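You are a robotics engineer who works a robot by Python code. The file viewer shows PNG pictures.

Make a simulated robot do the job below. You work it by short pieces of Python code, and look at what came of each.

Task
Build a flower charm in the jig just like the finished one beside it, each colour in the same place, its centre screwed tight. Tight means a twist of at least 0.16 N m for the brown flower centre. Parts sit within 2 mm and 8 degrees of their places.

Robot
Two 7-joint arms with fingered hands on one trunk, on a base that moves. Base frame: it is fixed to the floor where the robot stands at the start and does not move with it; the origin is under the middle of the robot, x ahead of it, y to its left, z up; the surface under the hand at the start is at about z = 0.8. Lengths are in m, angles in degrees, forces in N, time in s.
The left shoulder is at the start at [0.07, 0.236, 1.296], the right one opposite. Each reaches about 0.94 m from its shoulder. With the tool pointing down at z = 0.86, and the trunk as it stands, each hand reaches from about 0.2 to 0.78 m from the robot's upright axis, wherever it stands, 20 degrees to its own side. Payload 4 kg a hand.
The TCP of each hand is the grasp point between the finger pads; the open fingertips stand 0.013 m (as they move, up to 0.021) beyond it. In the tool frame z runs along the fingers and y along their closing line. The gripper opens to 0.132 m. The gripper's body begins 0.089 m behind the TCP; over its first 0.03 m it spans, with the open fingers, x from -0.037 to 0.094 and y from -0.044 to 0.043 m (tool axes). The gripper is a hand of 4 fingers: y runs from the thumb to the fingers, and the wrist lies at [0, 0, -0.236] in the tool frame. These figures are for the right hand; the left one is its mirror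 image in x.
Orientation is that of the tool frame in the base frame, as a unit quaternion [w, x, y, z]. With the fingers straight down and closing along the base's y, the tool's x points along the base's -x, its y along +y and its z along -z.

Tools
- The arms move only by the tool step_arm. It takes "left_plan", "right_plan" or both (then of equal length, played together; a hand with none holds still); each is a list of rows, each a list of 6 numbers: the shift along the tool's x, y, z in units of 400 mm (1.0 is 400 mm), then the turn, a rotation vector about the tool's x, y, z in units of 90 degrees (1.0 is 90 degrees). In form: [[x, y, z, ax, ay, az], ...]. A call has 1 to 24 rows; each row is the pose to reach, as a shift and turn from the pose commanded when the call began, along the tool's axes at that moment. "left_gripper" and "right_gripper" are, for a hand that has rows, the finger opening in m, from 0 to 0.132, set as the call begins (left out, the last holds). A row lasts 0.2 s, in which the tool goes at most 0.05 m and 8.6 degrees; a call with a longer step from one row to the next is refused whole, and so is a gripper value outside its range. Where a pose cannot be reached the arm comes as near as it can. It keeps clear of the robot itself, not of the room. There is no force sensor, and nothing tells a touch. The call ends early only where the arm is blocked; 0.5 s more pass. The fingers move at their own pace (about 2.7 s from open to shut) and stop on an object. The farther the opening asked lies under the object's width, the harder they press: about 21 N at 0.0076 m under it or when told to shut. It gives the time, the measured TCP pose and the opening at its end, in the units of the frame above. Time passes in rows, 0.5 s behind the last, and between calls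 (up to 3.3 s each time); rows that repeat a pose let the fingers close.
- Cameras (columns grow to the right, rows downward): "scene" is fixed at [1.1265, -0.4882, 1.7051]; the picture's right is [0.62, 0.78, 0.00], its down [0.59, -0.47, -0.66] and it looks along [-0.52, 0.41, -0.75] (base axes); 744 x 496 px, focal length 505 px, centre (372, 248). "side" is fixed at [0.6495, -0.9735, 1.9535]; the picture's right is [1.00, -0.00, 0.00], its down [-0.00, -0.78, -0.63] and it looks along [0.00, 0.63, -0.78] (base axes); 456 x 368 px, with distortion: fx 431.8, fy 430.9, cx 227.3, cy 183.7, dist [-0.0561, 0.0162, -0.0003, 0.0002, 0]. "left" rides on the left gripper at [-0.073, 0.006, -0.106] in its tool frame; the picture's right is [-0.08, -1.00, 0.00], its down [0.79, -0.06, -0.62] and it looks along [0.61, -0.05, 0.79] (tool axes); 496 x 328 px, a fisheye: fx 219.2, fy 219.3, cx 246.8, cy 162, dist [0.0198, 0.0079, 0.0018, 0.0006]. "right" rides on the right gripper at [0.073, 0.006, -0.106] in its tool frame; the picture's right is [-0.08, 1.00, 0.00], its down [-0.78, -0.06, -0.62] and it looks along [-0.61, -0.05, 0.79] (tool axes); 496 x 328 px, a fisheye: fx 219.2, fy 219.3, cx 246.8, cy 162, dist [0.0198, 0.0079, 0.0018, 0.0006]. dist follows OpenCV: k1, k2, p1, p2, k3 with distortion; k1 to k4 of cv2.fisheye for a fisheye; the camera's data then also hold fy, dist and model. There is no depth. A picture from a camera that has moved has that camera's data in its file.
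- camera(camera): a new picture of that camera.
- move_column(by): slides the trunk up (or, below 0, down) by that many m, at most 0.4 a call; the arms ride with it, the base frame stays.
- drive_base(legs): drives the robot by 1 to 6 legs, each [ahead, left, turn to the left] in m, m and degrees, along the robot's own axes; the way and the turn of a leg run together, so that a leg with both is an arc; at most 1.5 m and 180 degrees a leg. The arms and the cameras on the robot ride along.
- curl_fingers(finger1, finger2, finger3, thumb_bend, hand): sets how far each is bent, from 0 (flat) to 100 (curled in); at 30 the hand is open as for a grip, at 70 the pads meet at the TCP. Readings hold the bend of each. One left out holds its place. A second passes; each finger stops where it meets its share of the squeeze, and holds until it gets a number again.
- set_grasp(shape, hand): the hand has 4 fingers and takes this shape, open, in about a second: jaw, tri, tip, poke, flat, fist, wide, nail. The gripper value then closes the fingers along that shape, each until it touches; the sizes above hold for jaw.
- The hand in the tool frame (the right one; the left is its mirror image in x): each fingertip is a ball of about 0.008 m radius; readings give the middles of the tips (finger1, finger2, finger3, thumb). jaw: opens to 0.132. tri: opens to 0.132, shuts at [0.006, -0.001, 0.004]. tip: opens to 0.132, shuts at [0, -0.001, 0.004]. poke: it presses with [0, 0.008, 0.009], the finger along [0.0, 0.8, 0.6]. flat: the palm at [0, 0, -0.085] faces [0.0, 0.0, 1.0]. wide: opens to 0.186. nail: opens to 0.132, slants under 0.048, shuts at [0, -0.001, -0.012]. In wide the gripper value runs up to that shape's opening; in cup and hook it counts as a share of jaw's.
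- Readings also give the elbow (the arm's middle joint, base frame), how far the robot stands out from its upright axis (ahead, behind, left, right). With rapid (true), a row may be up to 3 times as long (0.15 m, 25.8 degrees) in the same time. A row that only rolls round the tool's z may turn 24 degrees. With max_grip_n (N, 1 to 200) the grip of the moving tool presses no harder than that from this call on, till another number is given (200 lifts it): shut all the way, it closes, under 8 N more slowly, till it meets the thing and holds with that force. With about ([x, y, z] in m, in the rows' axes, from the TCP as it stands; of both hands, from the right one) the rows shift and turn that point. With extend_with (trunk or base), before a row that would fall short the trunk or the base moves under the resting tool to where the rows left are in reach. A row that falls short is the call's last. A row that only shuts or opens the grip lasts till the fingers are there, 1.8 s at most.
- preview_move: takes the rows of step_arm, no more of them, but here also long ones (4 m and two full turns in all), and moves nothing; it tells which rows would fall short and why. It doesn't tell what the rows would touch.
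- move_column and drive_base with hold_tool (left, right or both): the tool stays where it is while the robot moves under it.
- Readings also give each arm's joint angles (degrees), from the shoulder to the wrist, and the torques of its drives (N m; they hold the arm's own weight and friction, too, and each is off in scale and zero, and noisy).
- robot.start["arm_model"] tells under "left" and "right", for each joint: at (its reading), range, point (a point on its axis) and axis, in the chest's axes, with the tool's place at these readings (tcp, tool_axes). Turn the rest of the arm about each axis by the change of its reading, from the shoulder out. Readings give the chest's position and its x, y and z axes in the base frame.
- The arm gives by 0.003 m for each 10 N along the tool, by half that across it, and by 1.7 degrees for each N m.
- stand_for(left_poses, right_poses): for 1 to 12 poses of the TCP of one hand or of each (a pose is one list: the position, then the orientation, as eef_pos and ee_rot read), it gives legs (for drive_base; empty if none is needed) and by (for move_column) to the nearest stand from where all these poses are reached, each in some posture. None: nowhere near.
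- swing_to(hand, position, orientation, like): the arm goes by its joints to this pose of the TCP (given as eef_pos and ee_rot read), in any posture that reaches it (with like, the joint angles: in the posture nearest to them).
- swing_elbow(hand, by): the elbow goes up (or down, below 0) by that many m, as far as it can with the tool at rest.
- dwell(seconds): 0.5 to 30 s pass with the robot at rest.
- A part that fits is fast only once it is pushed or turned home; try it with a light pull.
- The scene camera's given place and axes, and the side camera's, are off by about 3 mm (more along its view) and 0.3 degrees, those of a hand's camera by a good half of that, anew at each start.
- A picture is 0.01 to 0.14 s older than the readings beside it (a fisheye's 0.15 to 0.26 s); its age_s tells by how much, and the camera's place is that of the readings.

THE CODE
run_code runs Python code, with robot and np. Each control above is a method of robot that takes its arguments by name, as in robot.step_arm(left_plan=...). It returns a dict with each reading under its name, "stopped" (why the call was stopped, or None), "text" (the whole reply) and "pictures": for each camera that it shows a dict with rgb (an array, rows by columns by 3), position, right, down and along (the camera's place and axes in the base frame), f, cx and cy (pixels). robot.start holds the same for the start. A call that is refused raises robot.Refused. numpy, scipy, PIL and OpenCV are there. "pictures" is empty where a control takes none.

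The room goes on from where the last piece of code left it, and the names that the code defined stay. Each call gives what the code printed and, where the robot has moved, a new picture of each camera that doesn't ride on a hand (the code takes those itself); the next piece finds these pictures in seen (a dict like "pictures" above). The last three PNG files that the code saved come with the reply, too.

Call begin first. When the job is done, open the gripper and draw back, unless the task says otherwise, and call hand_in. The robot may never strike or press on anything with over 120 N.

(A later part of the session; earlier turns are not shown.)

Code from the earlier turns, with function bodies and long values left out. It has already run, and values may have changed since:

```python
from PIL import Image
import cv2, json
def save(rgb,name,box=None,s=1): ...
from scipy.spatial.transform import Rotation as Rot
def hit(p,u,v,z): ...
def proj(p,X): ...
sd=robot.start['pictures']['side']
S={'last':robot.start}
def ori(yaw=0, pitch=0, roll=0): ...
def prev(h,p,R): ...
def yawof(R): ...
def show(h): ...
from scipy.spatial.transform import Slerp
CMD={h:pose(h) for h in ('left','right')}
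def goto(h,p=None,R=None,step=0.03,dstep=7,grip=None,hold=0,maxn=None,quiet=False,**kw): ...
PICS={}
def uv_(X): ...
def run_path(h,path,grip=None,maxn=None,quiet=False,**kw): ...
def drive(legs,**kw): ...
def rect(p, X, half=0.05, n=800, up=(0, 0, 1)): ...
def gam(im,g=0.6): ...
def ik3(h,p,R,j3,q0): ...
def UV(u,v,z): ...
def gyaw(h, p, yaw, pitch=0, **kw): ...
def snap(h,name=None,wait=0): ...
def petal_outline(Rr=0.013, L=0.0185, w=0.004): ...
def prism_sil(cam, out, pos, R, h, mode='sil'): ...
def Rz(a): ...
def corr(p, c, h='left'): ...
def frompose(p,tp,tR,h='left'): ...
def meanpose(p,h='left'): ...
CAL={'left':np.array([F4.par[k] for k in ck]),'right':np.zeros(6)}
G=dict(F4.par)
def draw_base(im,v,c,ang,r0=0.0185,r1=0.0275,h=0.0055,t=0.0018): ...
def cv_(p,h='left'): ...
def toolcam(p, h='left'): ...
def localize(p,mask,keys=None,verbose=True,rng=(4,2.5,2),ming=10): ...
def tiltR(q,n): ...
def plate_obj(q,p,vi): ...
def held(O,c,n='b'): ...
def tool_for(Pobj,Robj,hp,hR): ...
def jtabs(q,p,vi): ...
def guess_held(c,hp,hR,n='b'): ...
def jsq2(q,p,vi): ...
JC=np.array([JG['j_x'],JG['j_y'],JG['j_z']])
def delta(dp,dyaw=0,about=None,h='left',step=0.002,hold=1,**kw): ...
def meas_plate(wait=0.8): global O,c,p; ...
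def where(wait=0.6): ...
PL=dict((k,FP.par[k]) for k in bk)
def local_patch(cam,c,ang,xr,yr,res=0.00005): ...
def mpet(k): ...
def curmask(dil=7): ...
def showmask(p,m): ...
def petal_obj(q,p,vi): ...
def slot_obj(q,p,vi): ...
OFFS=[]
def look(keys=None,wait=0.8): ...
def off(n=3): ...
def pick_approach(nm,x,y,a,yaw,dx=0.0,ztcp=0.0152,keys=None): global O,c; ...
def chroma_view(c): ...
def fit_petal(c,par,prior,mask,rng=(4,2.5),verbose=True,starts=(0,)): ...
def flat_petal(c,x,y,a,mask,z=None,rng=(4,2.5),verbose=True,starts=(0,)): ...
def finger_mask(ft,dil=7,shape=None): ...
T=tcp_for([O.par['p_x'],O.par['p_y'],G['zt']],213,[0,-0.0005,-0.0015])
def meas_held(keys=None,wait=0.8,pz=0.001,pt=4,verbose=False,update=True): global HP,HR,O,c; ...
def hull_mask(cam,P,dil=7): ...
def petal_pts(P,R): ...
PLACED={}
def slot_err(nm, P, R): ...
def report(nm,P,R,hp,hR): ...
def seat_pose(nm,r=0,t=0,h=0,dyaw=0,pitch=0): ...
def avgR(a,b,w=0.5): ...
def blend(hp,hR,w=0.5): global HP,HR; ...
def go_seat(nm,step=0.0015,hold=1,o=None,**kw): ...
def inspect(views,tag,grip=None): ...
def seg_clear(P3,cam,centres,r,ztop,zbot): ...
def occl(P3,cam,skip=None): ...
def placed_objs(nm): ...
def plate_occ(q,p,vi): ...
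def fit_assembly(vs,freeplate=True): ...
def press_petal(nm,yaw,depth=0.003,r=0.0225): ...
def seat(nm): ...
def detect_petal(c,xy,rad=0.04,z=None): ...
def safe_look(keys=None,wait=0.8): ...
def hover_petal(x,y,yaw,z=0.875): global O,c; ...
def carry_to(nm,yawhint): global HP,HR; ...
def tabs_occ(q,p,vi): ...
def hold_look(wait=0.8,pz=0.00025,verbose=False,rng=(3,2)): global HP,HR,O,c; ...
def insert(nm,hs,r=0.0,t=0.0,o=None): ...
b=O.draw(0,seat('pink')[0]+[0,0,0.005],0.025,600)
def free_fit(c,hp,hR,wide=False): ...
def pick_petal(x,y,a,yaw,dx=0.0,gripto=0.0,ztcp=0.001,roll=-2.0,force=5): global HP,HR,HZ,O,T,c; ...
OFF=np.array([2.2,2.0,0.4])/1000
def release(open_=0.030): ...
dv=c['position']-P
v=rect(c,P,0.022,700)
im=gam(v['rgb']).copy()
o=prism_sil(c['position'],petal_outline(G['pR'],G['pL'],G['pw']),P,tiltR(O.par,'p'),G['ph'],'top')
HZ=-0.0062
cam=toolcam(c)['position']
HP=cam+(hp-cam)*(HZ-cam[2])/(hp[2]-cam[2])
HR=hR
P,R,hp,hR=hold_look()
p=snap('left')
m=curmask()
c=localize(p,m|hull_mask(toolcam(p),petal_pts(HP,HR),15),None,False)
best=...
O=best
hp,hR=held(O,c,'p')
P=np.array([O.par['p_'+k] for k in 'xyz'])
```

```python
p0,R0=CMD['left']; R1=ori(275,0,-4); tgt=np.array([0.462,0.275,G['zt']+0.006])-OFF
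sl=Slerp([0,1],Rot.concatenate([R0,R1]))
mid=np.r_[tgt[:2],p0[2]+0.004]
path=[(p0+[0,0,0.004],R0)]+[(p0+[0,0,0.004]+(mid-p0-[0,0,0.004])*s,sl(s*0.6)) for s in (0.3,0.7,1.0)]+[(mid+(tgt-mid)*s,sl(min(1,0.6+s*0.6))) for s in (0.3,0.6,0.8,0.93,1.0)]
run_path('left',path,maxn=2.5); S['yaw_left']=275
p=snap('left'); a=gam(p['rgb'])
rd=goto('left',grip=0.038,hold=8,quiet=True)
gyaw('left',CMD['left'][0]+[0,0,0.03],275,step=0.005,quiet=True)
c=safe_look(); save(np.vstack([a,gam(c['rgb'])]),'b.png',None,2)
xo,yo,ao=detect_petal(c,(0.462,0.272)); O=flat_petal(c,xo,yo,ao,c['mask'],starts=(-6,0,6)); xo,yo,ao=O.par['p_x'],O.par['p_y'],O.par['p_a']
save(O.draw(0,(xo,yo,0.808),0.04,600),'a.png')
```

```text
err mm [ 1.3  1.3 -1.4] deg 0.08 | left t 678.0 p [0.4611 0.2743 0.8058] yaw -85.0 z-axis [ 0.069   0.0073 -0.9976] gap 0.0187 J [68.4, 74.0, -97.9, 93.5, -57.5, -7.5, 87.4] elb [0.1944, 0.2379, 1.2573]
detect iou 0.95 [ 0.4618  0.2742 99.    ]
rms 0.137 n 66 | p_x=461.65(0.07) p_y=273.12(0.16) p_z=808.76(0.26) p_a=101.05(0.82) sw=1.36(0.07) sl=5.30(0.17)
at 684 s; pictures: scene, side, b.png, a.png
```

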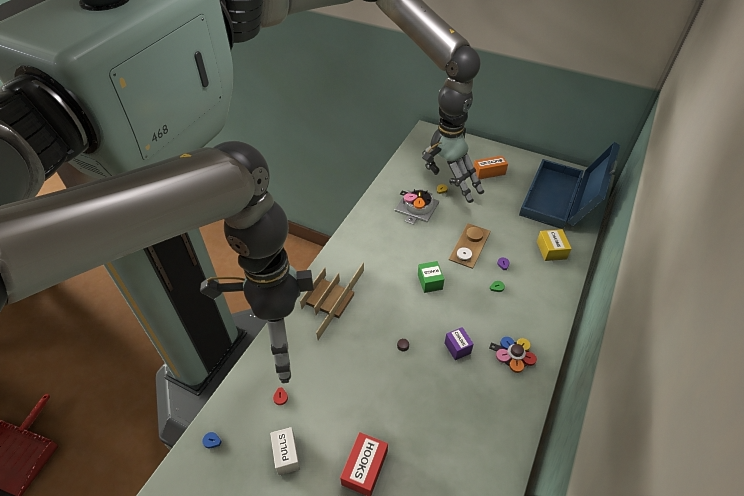

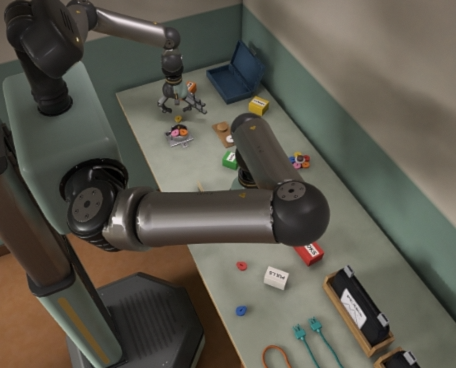

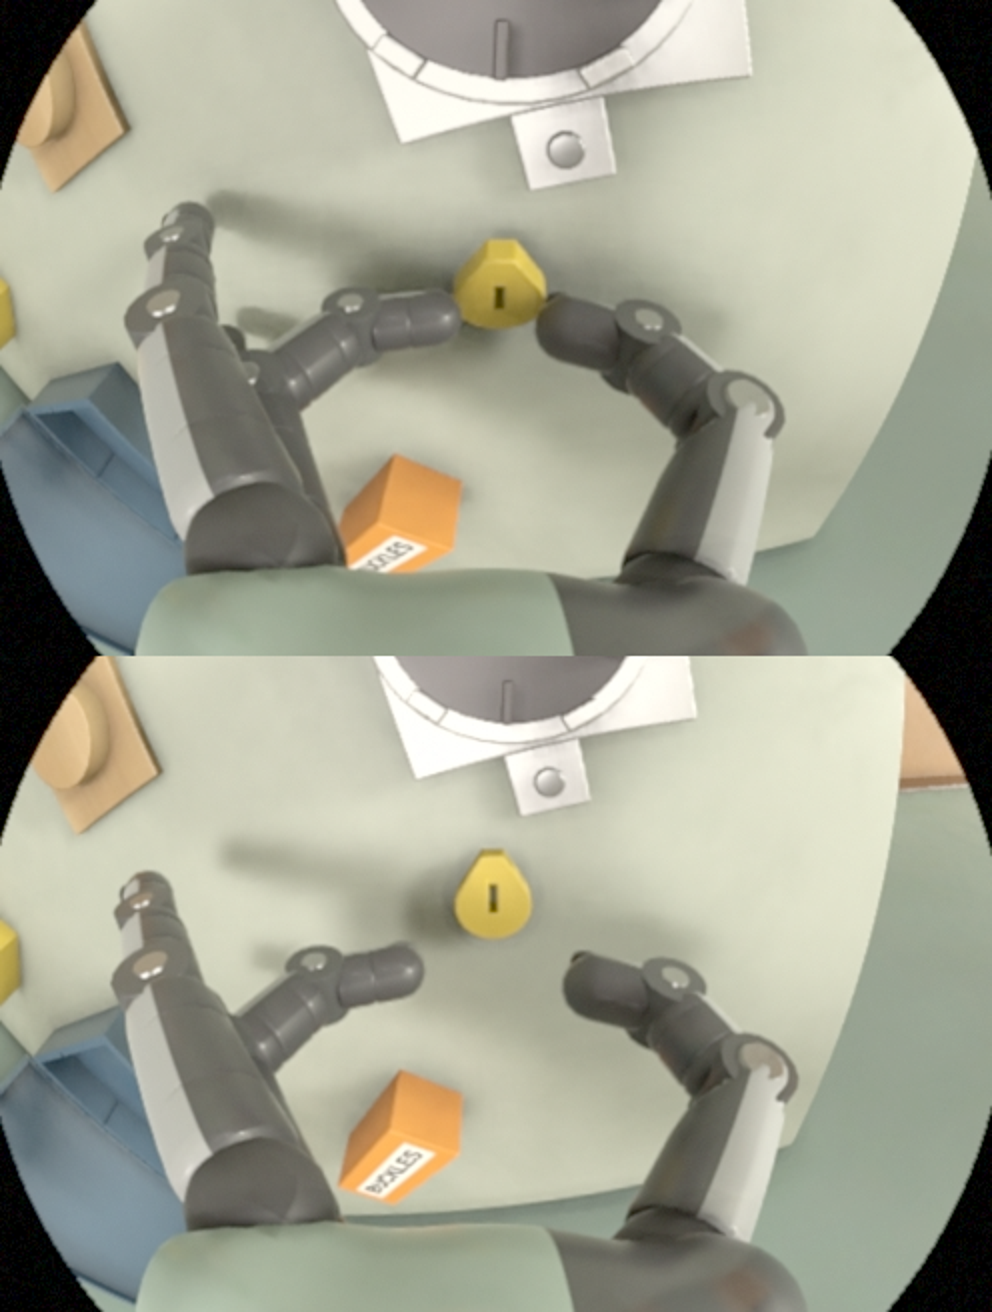

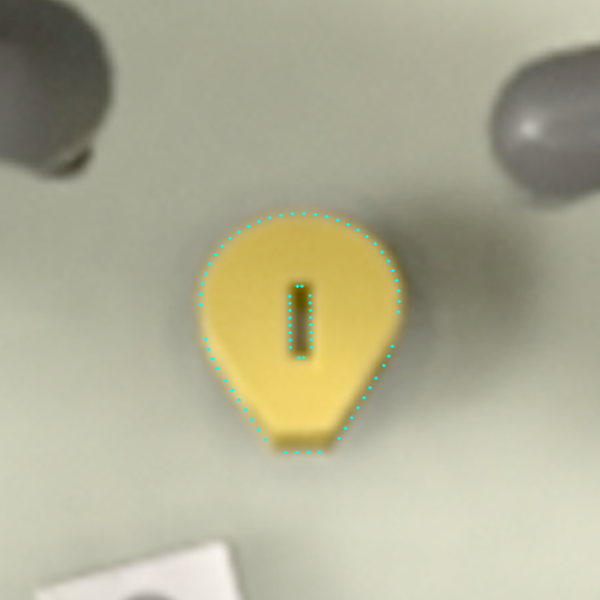

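```python
def pick_petal(x,y,a,yaw,dx=0.0,gripto=0.0,ztcp=0.001,roll=-2.0,force=4):
    global c,O,HP,HR,HZ,T
    Rt=ori(yaw,0,roll); gyaw('left',None,yaw,quiet=True)
    def target(): return np.array([x,y,G['zt']])+Rz(a).apply([dx,0,0])-Rt.apply([0,-0.0016,ztcp])
    T=target(); o0=off(2); OFFS.clear()
    for h in (0.022,0.010,0.003):
        goto('left',T-(off() if OFFS else o0)+[0,0,h],Rt,quiet=True,step=0.008,hold=1)
        c=safe_look(); O=flat_petal(c,x,y,a,c['mask'],verbose=False)
        if O.rms>0.4 or O.n<50 or np.hypot(O.par['p_x']-x,O.par['p_y']-y)>0.0025: O.report(); save(O.draw(0,(x,y,0.808),0.05,600),'a.png'); raise RuntimeError('petal not as expected')
        x,y,a=O.par['p_x'],O.par['p_y'],O.par['p_a']; T=target(); print('tool-T',np.round((c['tool'][0]-T)*1000,2),'a %.1f'%a,'rms %.2f'%O.rms)
    o_=off(); zs=[]
    for i in range(10):
        goto('left',T-o_,Rt,quiet=True,step=0.002,hold=1); c=safe_look(); OFFS.pop()
        O=flat_petal(c,x,y,a,c['mask'],verbose=False); x,y,a=O.par['p_x'],O.par['p_y'],O.par['p_a']; T2=target()
        e=c['tool'][0]-T2; et=Rt.inv().apply(e); print('down (tool axes)',np.round(et*1000,2))
        if abs(et[0])<0.00035 and abs(et[1])<0.001 and abs(et[2])<0.0006: break
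        o_=o_+e*0.6+np.random.randn(3)*0.0001
    T=T2; held(O,c,'p')
    rd=goto('left',grip=gripto,maxn=force,hold=10,quiet=True); print(rd['left_finger_gap'],rd['left_fingertips'])
    c=safe_look(wait=0.5); OFFS.pop(); print('closed',np.round((c['tool'][0]-T)*1000,2))
    pp={k:O.par[k] for k in ('p_x','p_y','p_z','p_a')}; pp.update(p_rx=0,p_ry=0)
    O=fit_petal(c,pp,dict(p_z=0.0005,p_rx=3,p_ry=3),c['mask'],verbose=False); HP,HR=held(O,c,'p'); im=O.draw(0,(x,y,0.808),0.03,600)
    delta([0,0,0.004],step=0.002)
    c=safe_look(wait=0.5); O=free_fit(c,HP,HR,True); O.report(); HP,HR=held(O,c,'p'); print(S['last']['left_finger_gap'],S['last']['left_fingertips'])
    c=safe_look(wait=5); O=free_fit(c,HP,HR,True); HP,HR=held(O,c,'p'); print(S['last']['left_finger_gap'])
    save(np.hstack([im,O.draw(0,(O.par['p_x'],O.par['p_y'],O.par['p_z']),0.03,600)]),'a.png')
pick_petal(xo,yo,ao,ao+180,dx=-0.0003)
```

```text
tool-T [ 0.69  0.87 19.9 ] a 100.8 rms 0.18
tool-T [ 0.08 -0.27 10.78] a 100.0 rms 0.20
tool-T [ 0.01 -1.39  5.63] a 97.7 rms 0.29
down (tool axes) [ 2.41 -0.95  0.95]
down (tool axes) [-1.52 -0.3  -2.77]
down (tool axes) [-0.12  0.26 -0.07]
in tool mm [ 0.43 -1.59 -6.35] yaw rel 177.23 tilt in tool [0.11 2.01]
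0.02 [[-0.0229, 0.0891, -0.0018], [0.0008, 0.0156, -0.0105], [0.024, 0.0947, -0.0045], [0.0, -0.0217, -0.0128]]
closed [ 0.39 -0.07  0.97]
in tool mm [-1.2  -2.34 -6.2 ] yaw rel 179.51 tilt in tool [-1.08  3.27]
rms 0.163 n 56 | p_x=460.65(0.10) p_y=271.20(0.28) p_z=812.51(0.50) p_a=99.73(0.61) p_rx=-2.78(0.86) p_ry=0.46(0.92) sw=1.24(0.06) sl=5.34(0.17)
in tool mm [-2.14 -2.1  -7.31] yaw rel 178.57 tilt in tool [2.63 3.  ]
0.0194 [[-0.023, 0.0874, 0.0001], [0.0008, 0.0156, -0.0105], [0.024, 0.0947, -0.0045], [0.0, -0.0217, -0.0128]]
in tool mm [-2.39 -2.14 -7.74] yaw rel 178.46 tilt in tool [3.26 2.95]
0.0194
at 703 s; pictures: scene, side, a.png
```

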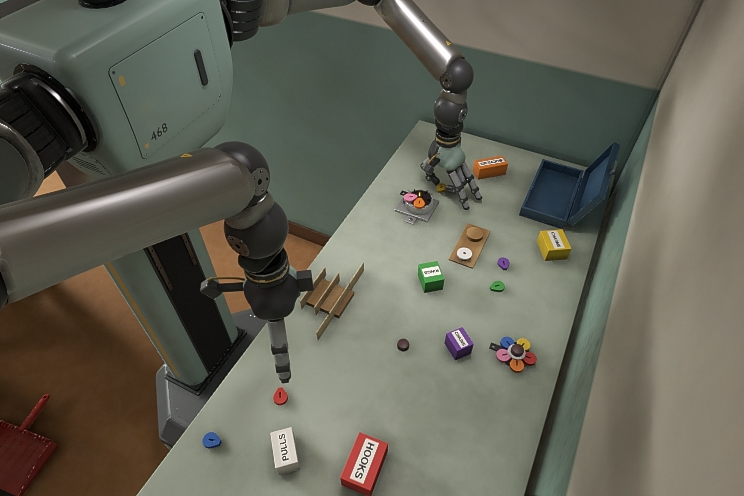

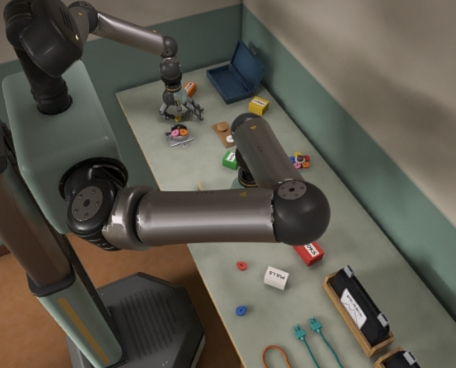

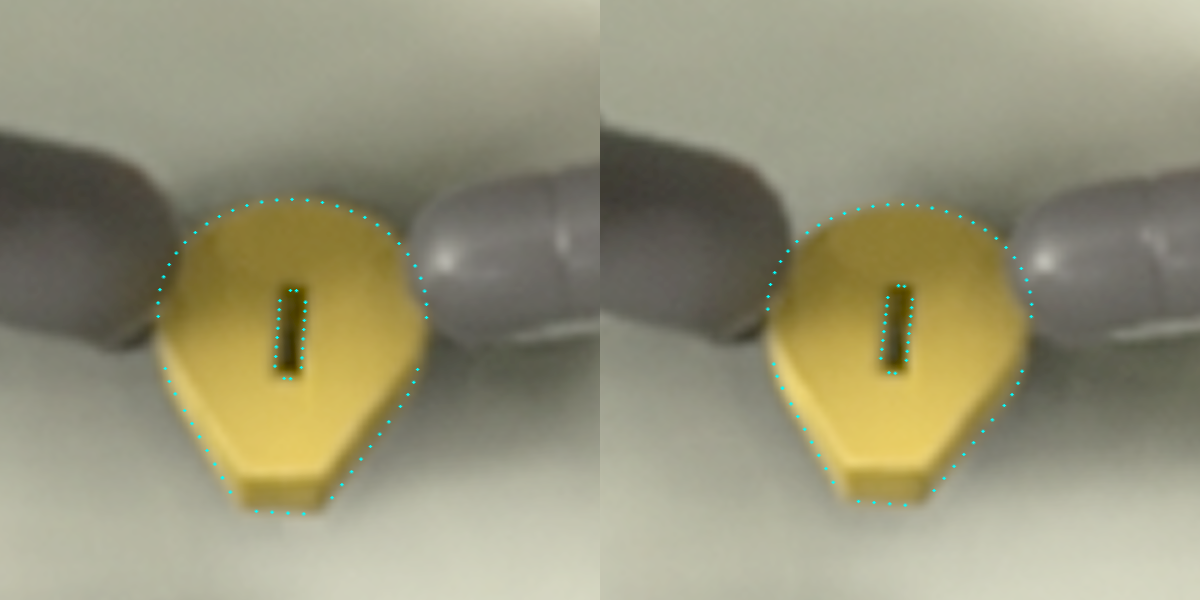

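```python
delta([0,0,-0.0035],step=0.002)
rd=goto('left',grip=0.036,hold=8,quiet=True); delta([0,0,0.012],step=0.004)
KOFF=[]
def kin_look(wait=0.8):
    p=snap('left',wait=wait); tp,tR=meanpose(p); KOFF.append(tp-CMD['left'][0])
    ko=np.mean(KOFF[-8:],0); pred=CMD['left'][0]+ko; w=0.38
    t=pred+(tp-pred)*w
    c=corr(frompose(p,t,tR),CAL['left']); c['tool']=(t,tR); c['mask']=curmask(); return c
def pick_petal(x,y,a,yaw,dx=0.0,gripto=0.0,ztcp=0.001,roll=-2.0,force=4,hs=(0.02,0.012,0.006,0.003)):
    global c,O,HP,HR,HZ,T
    Rt=ori(yaw,0,roll); gyaw('left',None,yaw,quiet=True)
    def target(): return np.array([x,y,G['zt']])+Rz(a).apply([dx,0,0])-Rt.apply([0,-0.0016,ztcp])
    T=target(); o0=OFF; KOFF.clear()
    def ko(): return np.mean(KOFF[-8:],0) if KOFF else o0
    for h in hs:
        goto('left',T-ko()+[0,0,h],Rt,quiet=True,step=0.008,hold=1)
        c=kin_look(); O=flat_petal(c,x,y,a,c['mask'],verbose=False,rng=(6,2.5))
        if O.rms>0.4 or O.n<50 or np.hypot(O.par['p_x']-x,O.par['p_y']-y)>0.003: O.report(); save(O.draw(0,(x,y,0.808),0.05,600),'a.png'); raise RuntimeError('petal not as expected')
        x,y,a=O.par['p_x'],O.par['p_y'],O.par['p_a']; T=target(); print('tool-T',np.round((c['tool'][0]-T)*1000,2),'a %.1f'%a,'rms %.2f'%O.rms,'koff',np.round(KOFF[-1]*1000,1))
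    cmd=T-ko()
    for i in range(10):
        goto('left',cmd,Rt,quiet=True,step=0.002,hold=1); c=kin_look()
        O=flat_petal(c,x,y,a,c['mask'],verbose=False); x,y,a=O.par['p_x'],O.par['p_y'],O.par['p_a']; T=target()
        e=c['tool'][0]-T; et=Rt.inv().apply(e); print('down (tool axes)',np.round(et*1000,2))
        if abs(et[0])<0.00035 and abs(et[1])<0.001 and abs(et[2])<0.0006: break
        cmd=cmd-e*0.7+np.random.randn(3)*0.0001
    held(O,c,'p'); Of=free_fit(c,*held(O,c,'p')); print('free:',end=''); held(Of,c,'p')
    rd=goto('left',grip=gripto,maxn=force,hold=10,quiet=True); print(rd['left_finger_gap'],rd['left_fingertips'])
    HP,HR=held(O,c,'p'); delta([0,0,0.004],step=0.002)
    c=kin_look(wait=0.5); O=free_fit(c,HP,HR,True); HP,HR=held(O,c,'p'); print(S['last']['left_finger_gap'],S['last']['left_fingertips']); im=O.draw(0,(O.par['p_x'],O.par['p_y'],O.par['p_z']),0.03,600)
    c=kin_look(wait=5); O=free_fit(c,HP,HR,True); HP,HR=held(O,c,'p'); print(S['last']['left_finger_gap'])
    save(np.hstack([im,O.draw(0,(O.par['p_x'],O.par['p_y'],O.par['p_z']),0.03,600)]),'a.png')
c=kin_look(); xo,yo,ao=detect_petal(c,(xo,yo)); O=flat_petal(c,xo,yo,ao,c['mask'],starts=(-6,0,6)); xo,yo,ao=O.par['p_x'],O.par['p_y'],O.par['p_a']
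pick_petal(xo,yo,ao,ao+180,dx=-0.0005)
```

```text
detect iou 0.94 [ 0.4598  0.273  96.    ]
rms 0.204 n 73 | p_x=459.81(0.07) p_y=272.02(0.15) p_z=808.79(0.22) p_a=99.71(0.62) sw=1.29(0.06) sl=5.12(0.18)
tool-T [ 0.2  -0.13 19.74] a 100.4 rms 0.27 koff [2.1 1.9 0.1]
tool-T [-0.64 -0.6  12.58] a 100.2 rms 0.31 koff [1.4 1.7 1. ]
tool-T [0.2  0.91 5.97] a 99.4 rms 0.23 koff [2.5 1.6 0.5]
tool-T [ 0.18 -0.14  2.57] a 98.9 rms 0.24 koff [ 2.2  2.4 -0.3]
down (tool axes) [ 0.04 -0.63 -0.14]
in tool mm [ 0.45 -0.71 -6.19] yaw rel -179.62 tilt in tool [-0.12  2.01]
in tool mm [ 0.45 -0.71 -6.19] yaw rel -179.62 tilt in tool [-0.12  2.01]
free:in tool mm [-0.04 -0.64 -6.95] yaw rel -179.89 tilt in tool [0.89 2.17]
0.0192 [[-0.0233, 0.0872, -0.0011], [0.0001, 0.0171, -0.0109], [0.0229, 0.0872, -0.0008], [-0.0002, -0.0229, -0.0127]]
in tool mm [ 0.45 -0.71 -6.19] yaw rel -179.62 tilt in tool [-0.12  2.01]
in tool mm [-0.3  -1.75 -6.91] yaw rel -179.98 tilt in tool [2.44 0.99]
0.019 [[-0.0233, 0.0872, -0.0011], [0.0006, 0.0159, -0.0113], [0.0229, 0.0872, -0.0008], [-0.0002, -0.0229, -0.0127]]
in tool mm [-0.17 -1.75 -6.66] yaw rel -179.93 tilt in tool [2.43 1.57]
0.019
at 726 s; pictures: scene, side, a.png
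```

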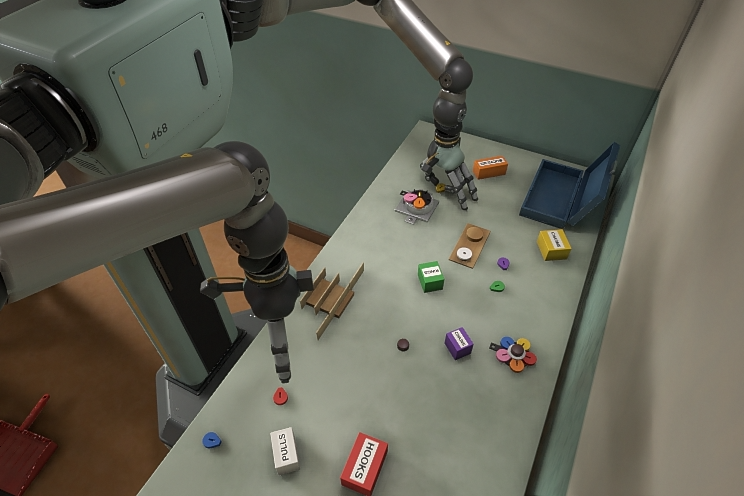

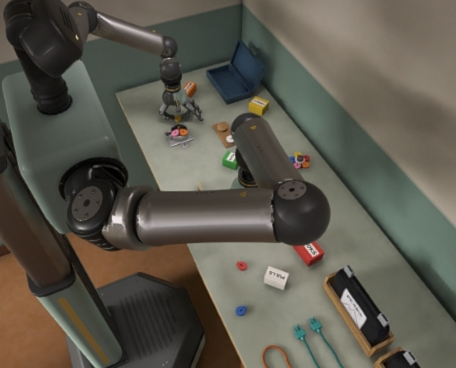

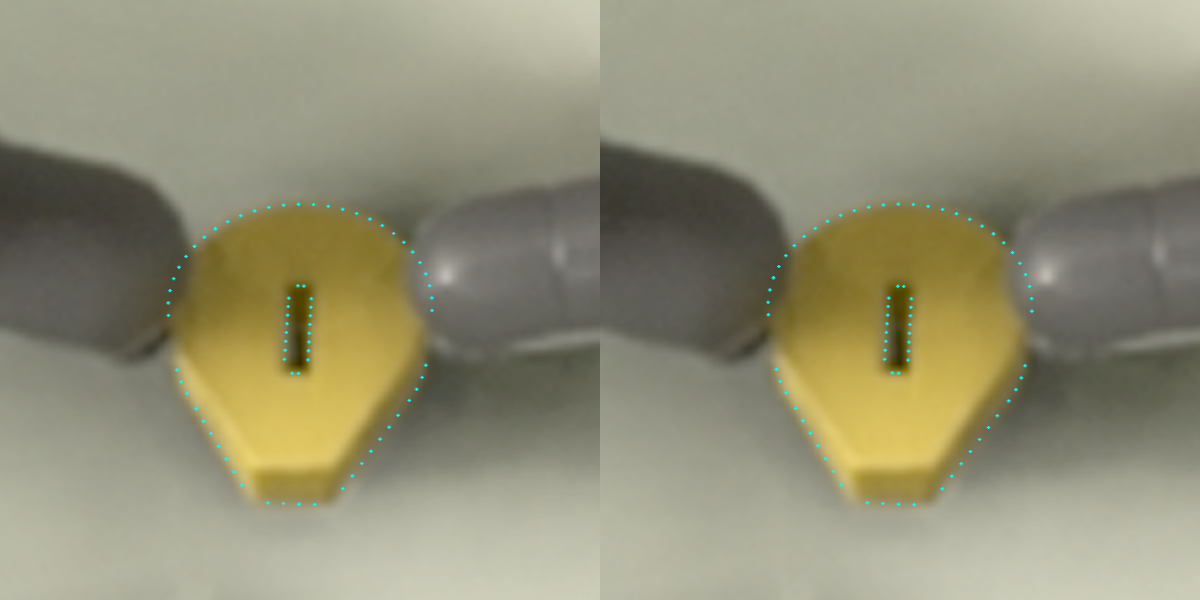

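```python
HZ=-0.0060
OFF=np.array([2.6,1.4,0.5])/1000
d=carry_to('yellow',277)
a_=Image.open('a.png').copy(); a_.save('b.png')
if abs(d[0])<0.0012 and abs(d[1])<0.001:
    ok,o_=insert('yellow',(0.0063,0.0053,0.0042,0.003))
```

```text
[0.4724 0.2071 0.8499] 276.6185696481402 [ 0.0281  0.0347 -0.999 ]
err mm [2.4 0.8 1.6] deg 0.32 | left t 730.6 p [0.4748 0.2079 0.8866] yaw -83.2 z-axis [-0.0017  0.0042 -1.    ] gap 0.0182 J [74.6, 73.2, -92.1, 107.9, -75.2, -9.6, 105.0] elb [0.2032, 0.2353, 1.2767]
slot r,t,h [-0.25  0.29 14.15] roll,pitch,yaw [ 0.6 -1.3  0.4] | hand [-0.16 -1.87 -6.15] off [2.5 1.3 0.7] rms 0.41/192 0.16
slot r,t,h [0.12 0.1  9.21] roll,pitch,yaw [ 0.5 -0.4  0.3] | hand [-0.08 -1.9  -6.17] off [2.4 1.4 0.3] rms 0.39/192 0.27
slot r,t,h [-1.07  0.45  6.79] roll,pitch,yaw [-2.3  1.9  0.5] | hand [-0.52 -2.6  -6.03] off [2.5 1.  0.3] rms 0.37/192 0.12
slot r,t,h [-0.77 -0.25  6.38] roll,pitch,yaw [-0.4  3.5  1.5] | hand [-0.48 -1.91 -5.91] off [2.4 1.1 0.5] rms 0.33/191 0.14
   h 6.3 [ 0.2  0.7  0.2 -0.4  0.  -0.1  0. ]
slot r,t,h [-0.91 -0.27  5.37] roll,pitch,yaw [ 0.1  5.3 -0.5] | hand [-0.76 -1.72 -5.76] off [2.3 1.5 0.5] rms 0.33/192 0.23
   h 5.3 [ 0.6 -0.   0.1 -0.2  0.  -0.1 -0. ]
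slot r,t,h [-1.15 -0.43  3.67] roll,pitch,yaw [-0.5  6.3  1.5] | hand [-0.63 -1.84 -5.78] off [ 2.4  1.3 -0.2] rms 0.35/190 0.23
   h 4.2 [ 0.6  0.1 -0.2 -0.   0.  -0.1  0. ]
blocked?
at 740 s; pictures: scene, side, b.png, a.png
```

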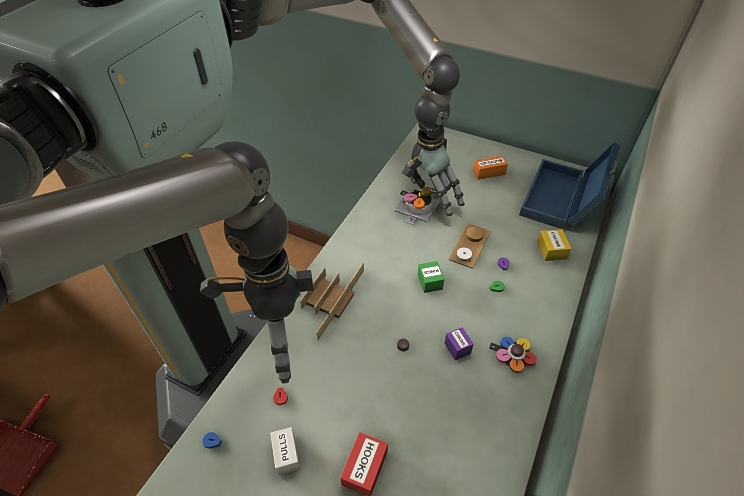

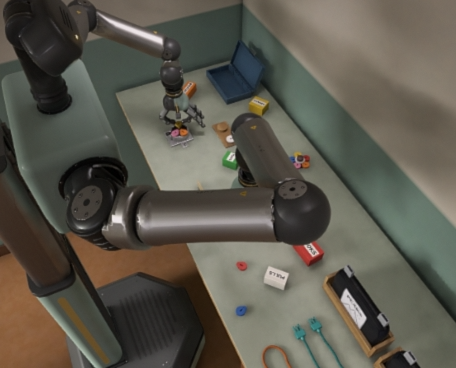

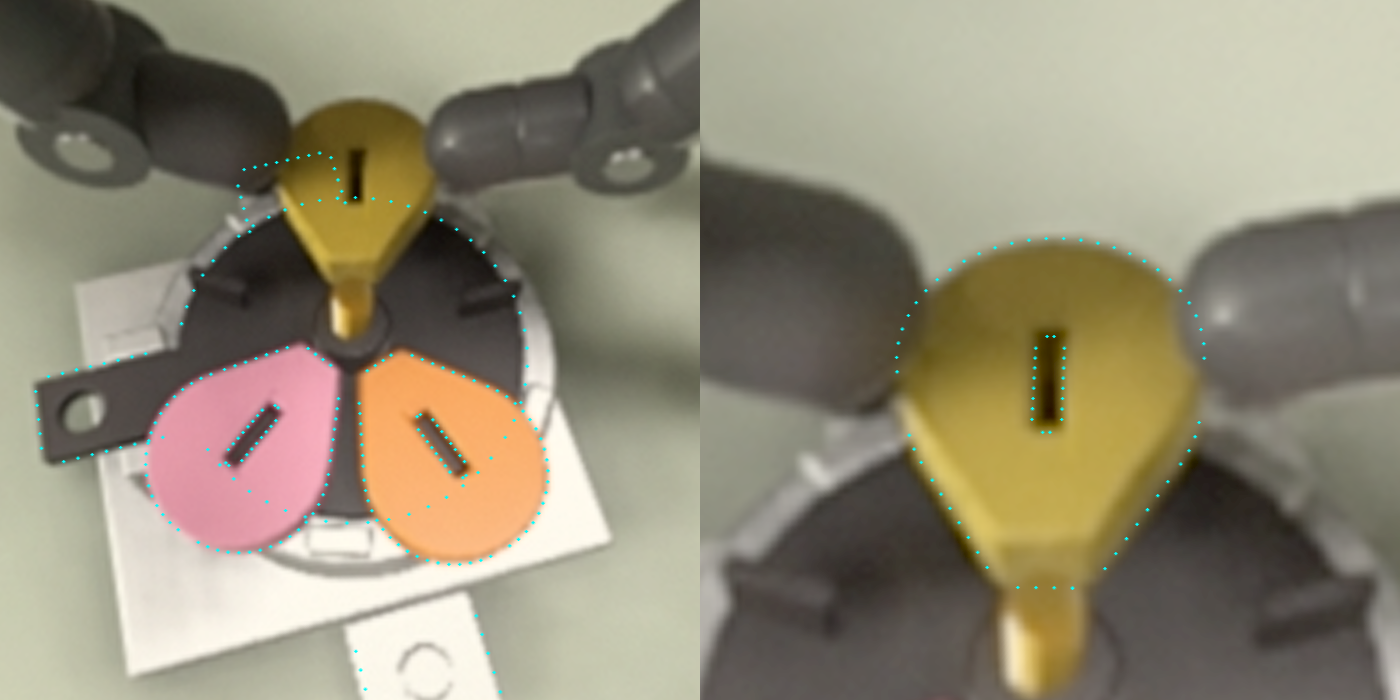

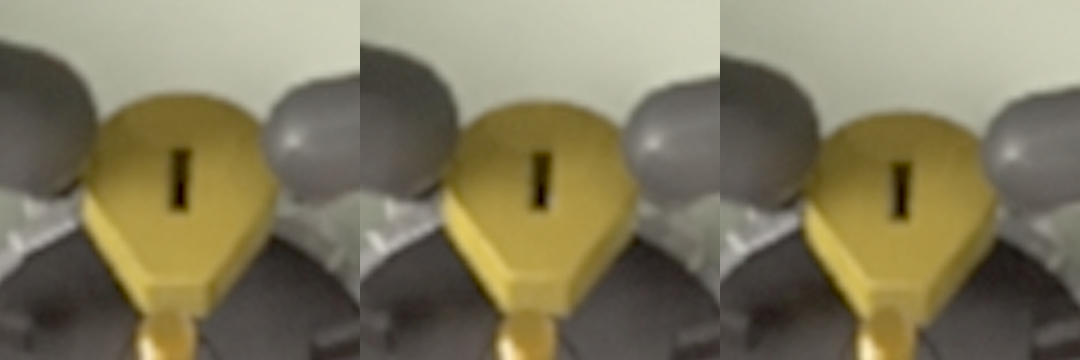

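```python
def wide_fit(c):
    best=None
    for pit in (0,6,12,18):
        hR2=HR*Rot.from_euler('y',pit,degrees=True)
        for dx in (0,-0.001):
            Oq=fit_petal(c,guess_held(c,HP+[dx,0,0],hR2,'p'),dict(p_z=0.001,p_rx=10,p_ry=10),c['mask'],rng=(4,2.5),verbose=False)
            if best is None or Oq.score>best.score: best=Oq
    return best
O=wide_fit(c); hp,hR=held(O,c,'p'); P=np.array([O.par['p_'+k] for k in 'xyz']); report('yellow',P,tiltR(O.par,'p'),hp,hR); print(S['last']['left_finger_gap'],O.score)
v=rect(c,P,0.022,700); im=gam(v['rgb'],0.5).copy(); im2=im.copy()
draw_base(im,v,[PL['b_x'],PL['b_y'],PL['b_z']],PL['b_a'],0.0185,0.028,0.0066,0.0016)
save(np.hstack([O.draw(0,P,0.022,700),im,im2]),'a.png')
```

```text
in tool mm [-0.87 -1.77 -6.61] yaw rel -178.44 tilt in tool [10.86  0.96]
slot r,t,h [-1.76 -0.46  4.73] roll,pitch,yaw [-0.5  9.3  1.3] | hand [-0.87 -1.77 -6.61] off [ 2.4  1.3 -0.2] rms 0.35/190 0.12
0.0182 44.71695832432714
at 740 s; pictures: none, as the robot has not moved
```

```python
save(np.hstack([O.draw(0,P,0.022,700),im]),'b.png'); save(im2,'c.png')
```

```text
at 740 s; pictures: b.png, c.png
```

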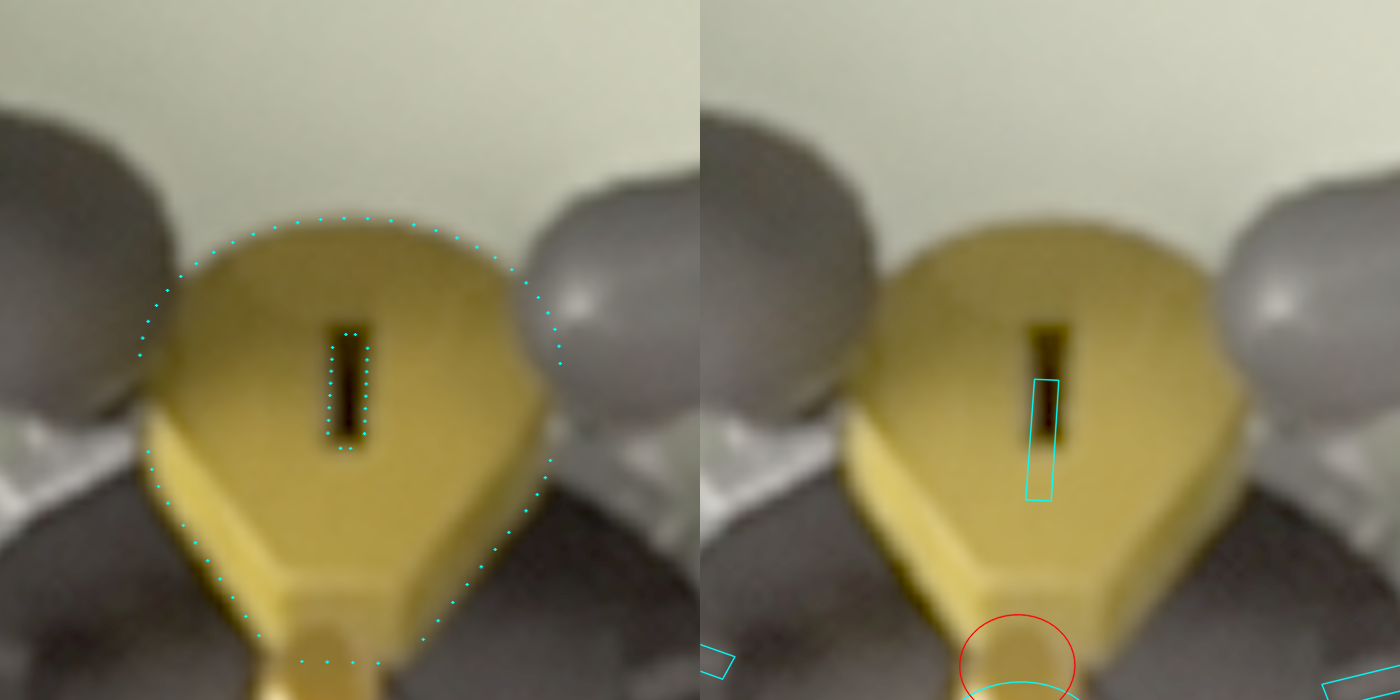

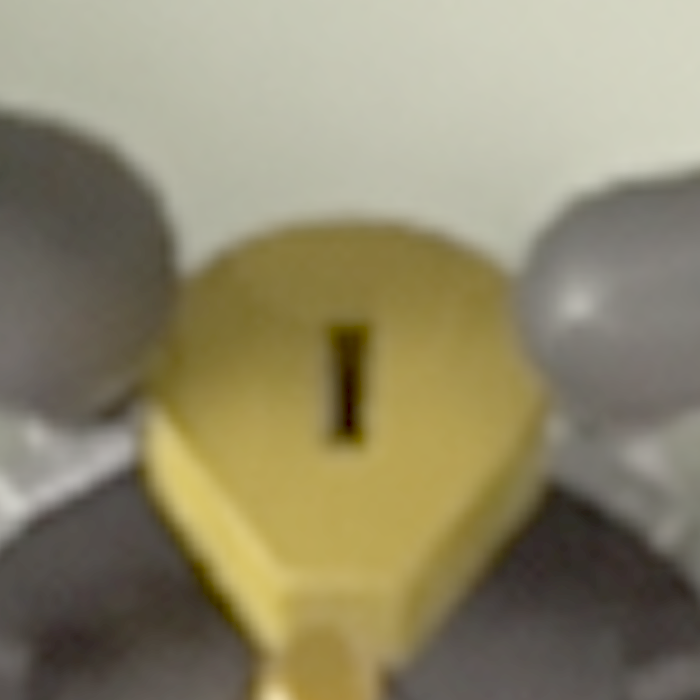

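```python
def step_down(nm,dz,dr=0,dt=0):
    global c,O
    a=seat(nm)[1]; delta(Rz(a).apply([dr,dt,-dz]),step=0.001)
    P,R,hp,hR=hold_look(wait=0.6); d0,_=slot_err(nm,P,R)
    O=wide_fit(c); tp,tR=c['tool']; P=np.array([O.par['p_'+k] for k in 'xyz']); R=tiltR(O.par,'p'); hp,hR=tR.inv().apply(P-tp),tR.inv()*R
    d,rv=report(nm,P,R,hp,hR); print('   fixed-z',np.round(d0*1000,2),S['last']['left_joint torques'],S['last']['left_finger_gap']); return d,rv,hp,hR
ims=[]
for i in range(2):
    d,rv,hp,hR=step_down('yellow',0.0011); ims.append(gam(rect(c,seat('yellow')[0]+[0,0,0.002],0.024,500)['rgb']))
    if rv[1]>14: break
save(np.hstack(ims),'a.png')
```

```text
slot r,t,h [-2.01 -0.43  4.5 ] roll,pitch,yaw [-0.1 11.1  1. ] | hand [-0.97 -1.73 -6.9 ] off [2.4 1.3 0.2] rms 0.33/187 0.17
   fixed-z [-1.66 -0.5   2.79] [12.69, 6.28, 6.56, 1.13, 0.03, -0.16, -0.13] 0.0183
slot r,t,h [-1.98 -0.43  4.21] roll,pitch,yaw [-0.5 11.1  0.9] | hand [-0.93 -1.78 -6.94] off [2.4 1.3 1. ] rms 0.34/188 0.14
   fixed-z [-1.9  -0.53  2.42] [11.96, 6.18, 6.19, 0.62, -0.02, -0.16, -0.13] 0.0183
at 743 s; pictures: scene, side, a.png
```

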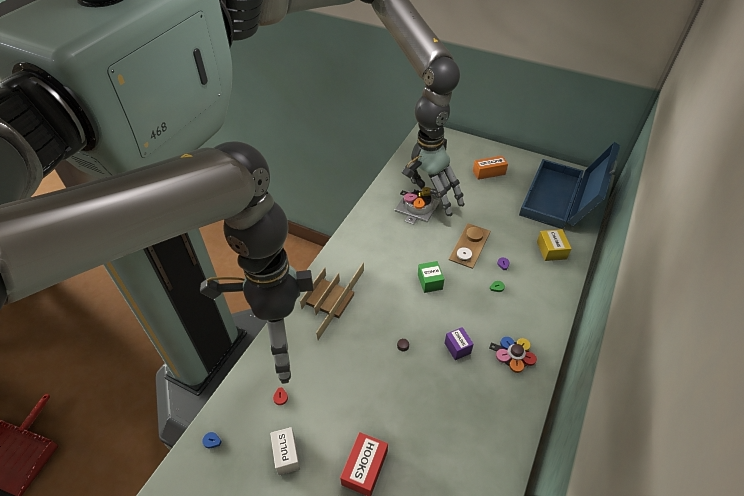

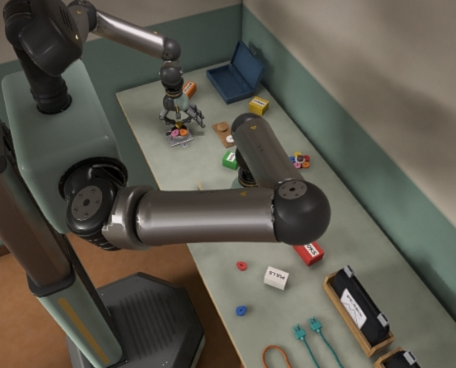

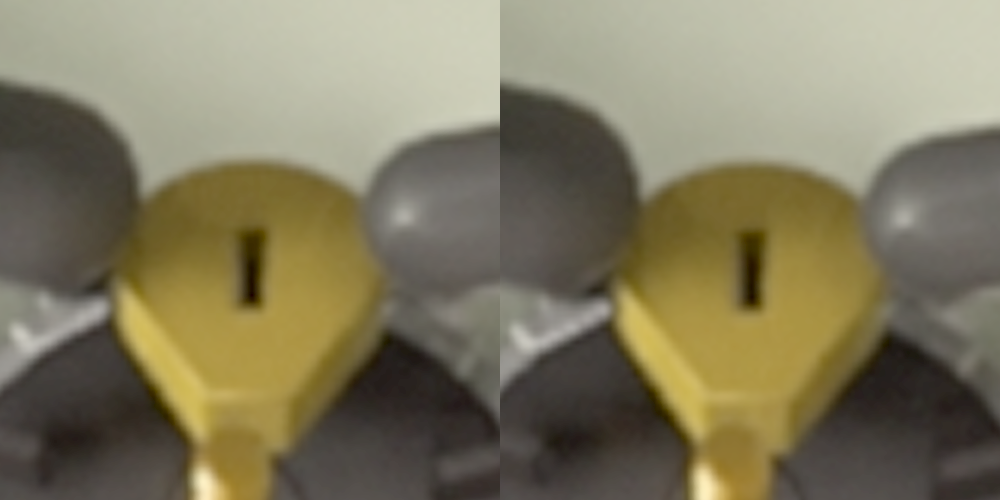

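```python
delta([0,0,0.001],step=0.001)
rd=goto('left',grip=0.030,hold=8,quiet=True); p=snap('left',wait=0.5); a=gam(rect(cv_(p),seat('yellow')[0]+[0,0,0.002],0.024,500)['rgb'])
delta([0,0,0.010],step=0.002); delta([0,0,0.03],step=0.008)
PLACED['yellow']=seat('yellow')
vs=inspect([(277,0,0.885,0.03),(187,30,0.885,-0.015),(100,25,0.885,-0.01)],'y_',grip=0.047)
save(a,'a.png'); save(np.hstack([gam(rect(cv_(p),JC+[0,0,0.008],0.048,600)['rgb'],0.7) for p in vs]),'b.png')
```

```text
at 760 s; pictures: scene, side, a.png, b.png
```

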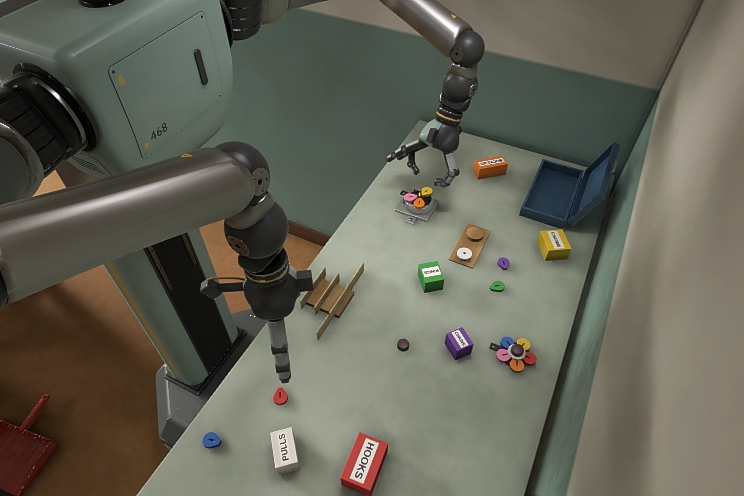

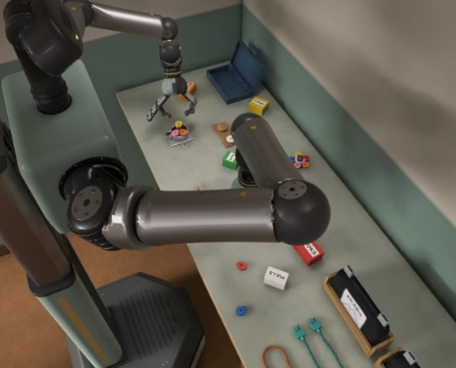

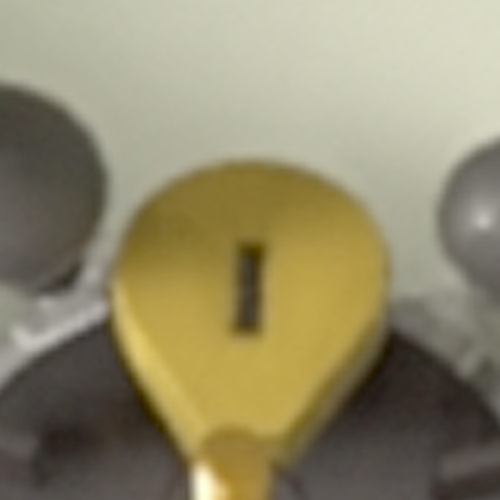

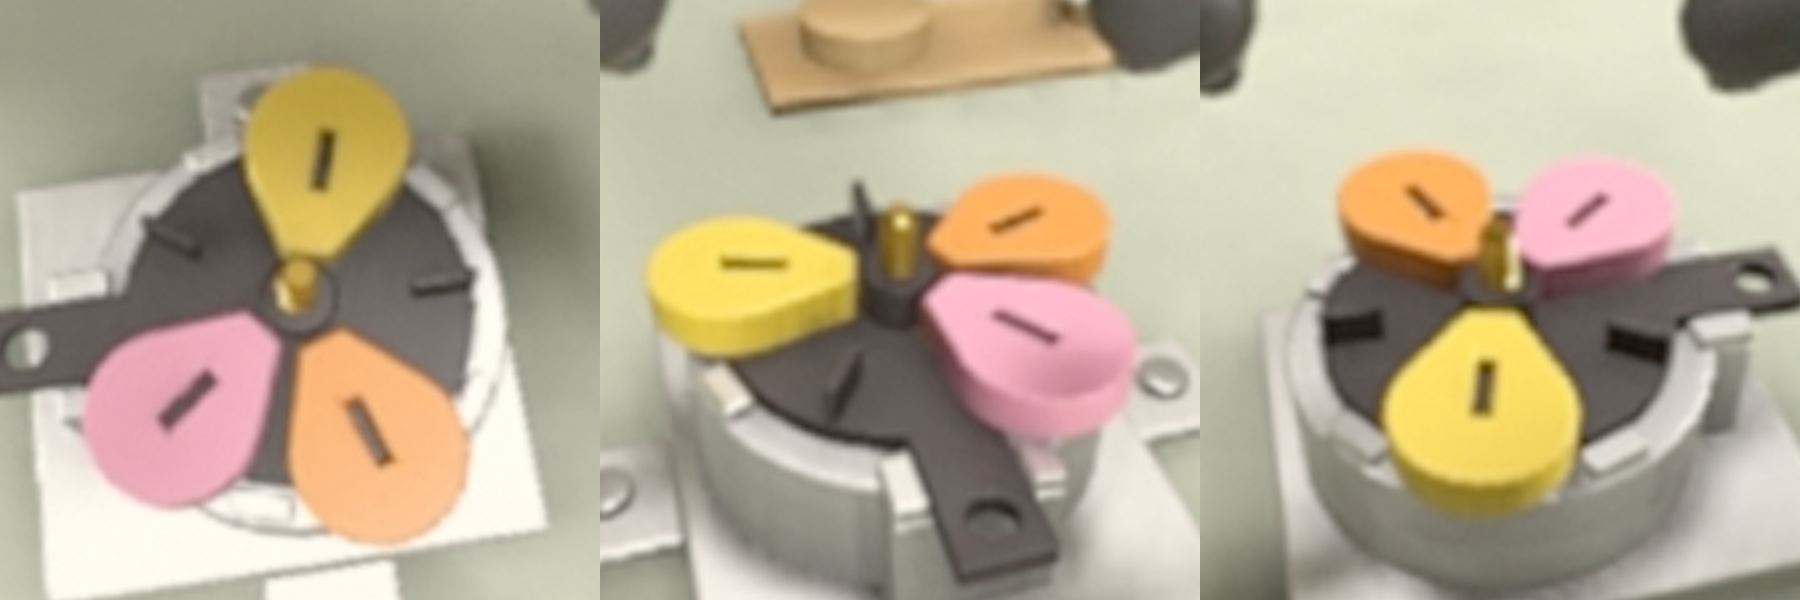

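```python
A=fit_assembly(vs)
for z in (0.03,0.15,0.25):
    print(z,[np.round(hit(sd,*uv,z)[:2],2).tolist() for uv in ((146,293),(150,256),(104,324),(60,324),(27,283),(133,223))])
fl=cv_(PICS['floor'],'right') if 'cmd' in PICS['floor'] else PICS['floor']
print('leg',uv_(hit(fl,392/2,205/2,0)),'pan',uv_(hit(fl,163/2,50/2,0)),uv_(hit(fl,195/2,5/2,0)), 'base front',[np.round(hit(fl,u/2,33/2,0.04),3) for u in (505,612)])
def ik_at(bu,bv,P,yaw,j3s=(-135,-120,-100)):
    rd=dict(S['last']); b=UV(bu,bv,0); cur=np.array(S['last']['robot x, y, heading'][:2]+[0])
    Pq=np.array(P)-(b-cur)
    return [(np.round(q).astype(int).tolist(),round(e,3)) for q,e in (ik3('left',Pq,ori(yaw),j,[S['last']['left_joint angles']]) for j in j3s)]
for bu,bv in ((0.05,-0.62),(0.03,-0.68)):
    print(bu,bv)
    for nm,P,yaw in (('blue',(0.688,-0.503,0.803),200),('blue hi',(0.688,-0.503,0.90),200),('red',(0.696,-0.365,0.803),150),('jig',(0.447,0.186,0.85),340)):
        print(' ',nm,ik_at(bu,bv,P,yaw))
```

```text
rms 0.23 plate [ 0.14  0.2  -0.5 ]
orange r,t,h [0.13 0.53 0.34] roll,pitch,yaw [-0.1  1.7  1.4]
pink r,t,h [ 0.02 -0.06  0.46] roll,pitch,yaw [0.6 0.4 0.6]
yellow r,t,h [0.28 0.47 0.44] roll,pitch,yaw [-0.7  1.2  1. ]
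0.03 [[0.26, -0.1], [0.26, 0.1], [0.09, -0.25], [-0.12, -0.25], [-0.33, -0.05], [0.15, 0.3]]
0.15 [[0.29, -0.15], [0.29, 0.04], [0.12, -0.3], [-0.07, -0.3], [-0.27, -0.11], [0.18, 0.22]]
0.25 [[0.31, -0.2], [0.31, -0.02], [0.15, -0.33], [-0.03, -0.34], [-0.21, -0.16], [0.21, 0.16]]
leg [ 0.447 -0.748  0.   ] pan [-0.379 -1.048  0.   ] [-0.398 -0.874  0.   ] base front [array([ 0.268, -0.124,  0.04 ]), array([0.274, 0.14 , 0.04 ])]
0.05 -0.62
  blue [([95, -23, -135, 89, -42, 6, 107], np.float64(0.004)), ([83, -15, -120, 85, -62, -5, 96], np.float64(0.0)), ([66, -9, -100, 80, -80, -22, 84], np.float64(0.0))]
  blue hi [([117, -23, -135, 102, -28, 15, 118], np.float64(0.014)), ([103, -17, -120, 97, -55, 8, 108], np.float64(0.0)), ([82, -10, -100, 92, -82, -8, 96], np.float64(0.0))]
  red [([95, -3, -135, 95, -45, 1, 42], np.float64(0.0)), ([84, 5, -120, 93, -60, -7, 33], np.float64(0.0)), ([70, 10, -100, 90, -76, -20, 24], np.float64(0.0))]
  jig [([101, 73, -135, 79, -56, 9, -218], np.float64(0.0)), ([90, 75, -120, 78, -61, 6, -221], np.float64(0.0)), ([76, 76, -100, 76, -66, 2, -224], np.float64(0.0))]
0.03 -0.68
  blue [([95, -14, -135, 95, -43, 2, 102], np.float64(0.0)), ([84, -5, -120, 92, -61, -7, 92], np.float64(0.0)), ([68, 1, -100, 88, -79, -22, 82], np.float64(0.0))]
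  blue hi [([116, -17, -135, 106, -34, 12, 113], np.float64(0.0)), ([102, -6, -120, 104, -57, 4, 103], np.float64(0.0)), ([83, 1, -100, 100, -81, -9, 94], np.float64(0.0))]
  red [([94, 7, -135, 98, -45, -1, 34], np.float64(0.0)), ([85, 14, -120, 96, -59, -8, 26], np.float64(0.0)), ([71, 19, -100, 93, -75, -19, 18], np.float64(0.0))]
  jig [([95, 67, -135, 61, -54, 20, -225], np.float64(0.0)), ([87, 68, -120, 59, -61, 15, -231], np.float64(0.0)), ([75, 69, -100, 56, -67, 9, -237], np.float64(0.0))]
at 760 s; pictures: none, as the robot has not moved
```

```python
gyaw('left',(0.52,0.10,0.97),200,0)
print(prev('right',UV(0.50,-0.95,1.02),ori(25)).split('\n')[0])
gyaw('right',UV(0.50,-0.95,1.02),25,0)
def rebase():
    # after a drive: keep the commanded pose in step with the readings
    for h in ('left','right'):
        p=snap(h,wait=0.5); tp,tR=meanpose(p,h); y=yawof(tR); y+=360*round((S['yaw_'+h]-y)/360); S['yaw_'+h]=y; CMD[h]=(tp,tR)
rd=drive([[-0.04,-0.23,0]]); rebase(); OFF=np.zeros(3); OFFS.clear(); KOFF.clear()
b=np.array(S['last']['robot x, y, heading'][:2]+[0]); print(uv_(b)); show('left')
```

```text
err mm [ 1.4  1.3 -1.4] deg 0.19 | left t 763.8 p [0.5214 0.1013 0.9686] yaw -159.9 z-axis [ 0.002   0.0003 -1.    ] gap 0.0474 J [97.9, 61.6, -105.8, 123.0, -80.5, -2.0, 55.6] elb [0.2768, 0.2359, 1.3319]
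right hand would fall short: row 1 (row 1: joint 3, 5 at its end (1 is at the shoulder); short by 0.025 m and 3.0 degrees; another posture of the arm reaches the last pose; with extend_with the robot looks for a place from which the rows are in reach)
time_s: 767.3
right hand out of reach, approached as far as the arm can: row 12 (row 12: joint 3, 5 at its end (1 is at the shoulder); short by 0.02 m and 2.0 degrees)
right joints allow a turn about the tool's z of: [150.0, -190.0]
trunk travel left (down, up): [-0.794, 0.146]
robot x, y, heading: [0.2639, -0.3501, 25.1]
stands out: [0.481, 0.288, 0.6, 0.648]
err [-0.0073  0.0204 -0.0031] 2.4085044893974397
right t 767.3 p [ 0.8473 -0.6293  1.0169] yaw 27.4 z-axis [-0.0019 -0.0005 -1.    ] gap 0.1317 J [143.8, 80.5, -146.6, 108.6, -84.6, 6.2, 22.2] elb [0.6313, -0.8151, 1.3552]
Traceback (most recent call last):
  File "code101", line 4, in <module>
    gyaw('right',UV(0.50,-0.95,1.02),25,0)
    ~~~~^^^^^^^^^^^^^^^^^^^^^^^^^^^^^^^^^^
  File "code21", line 12, in gyaw
    return run_path(h,path,**kw)
  File "code7", line 18, in run_path
    print(tail(rd)); print('err',e,ea); show(h); CMD[h]=(pm,Rm); raise RuntimeError('move fell short / stopped')
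                                                                 ^^^^^^^^^^^^^^^^^^^^^^^^^^^^^^^^^^^^^^^^^^^^^^^
RuntimeError: move fell short / stopped
at 767 s; pictures: scene, side
```

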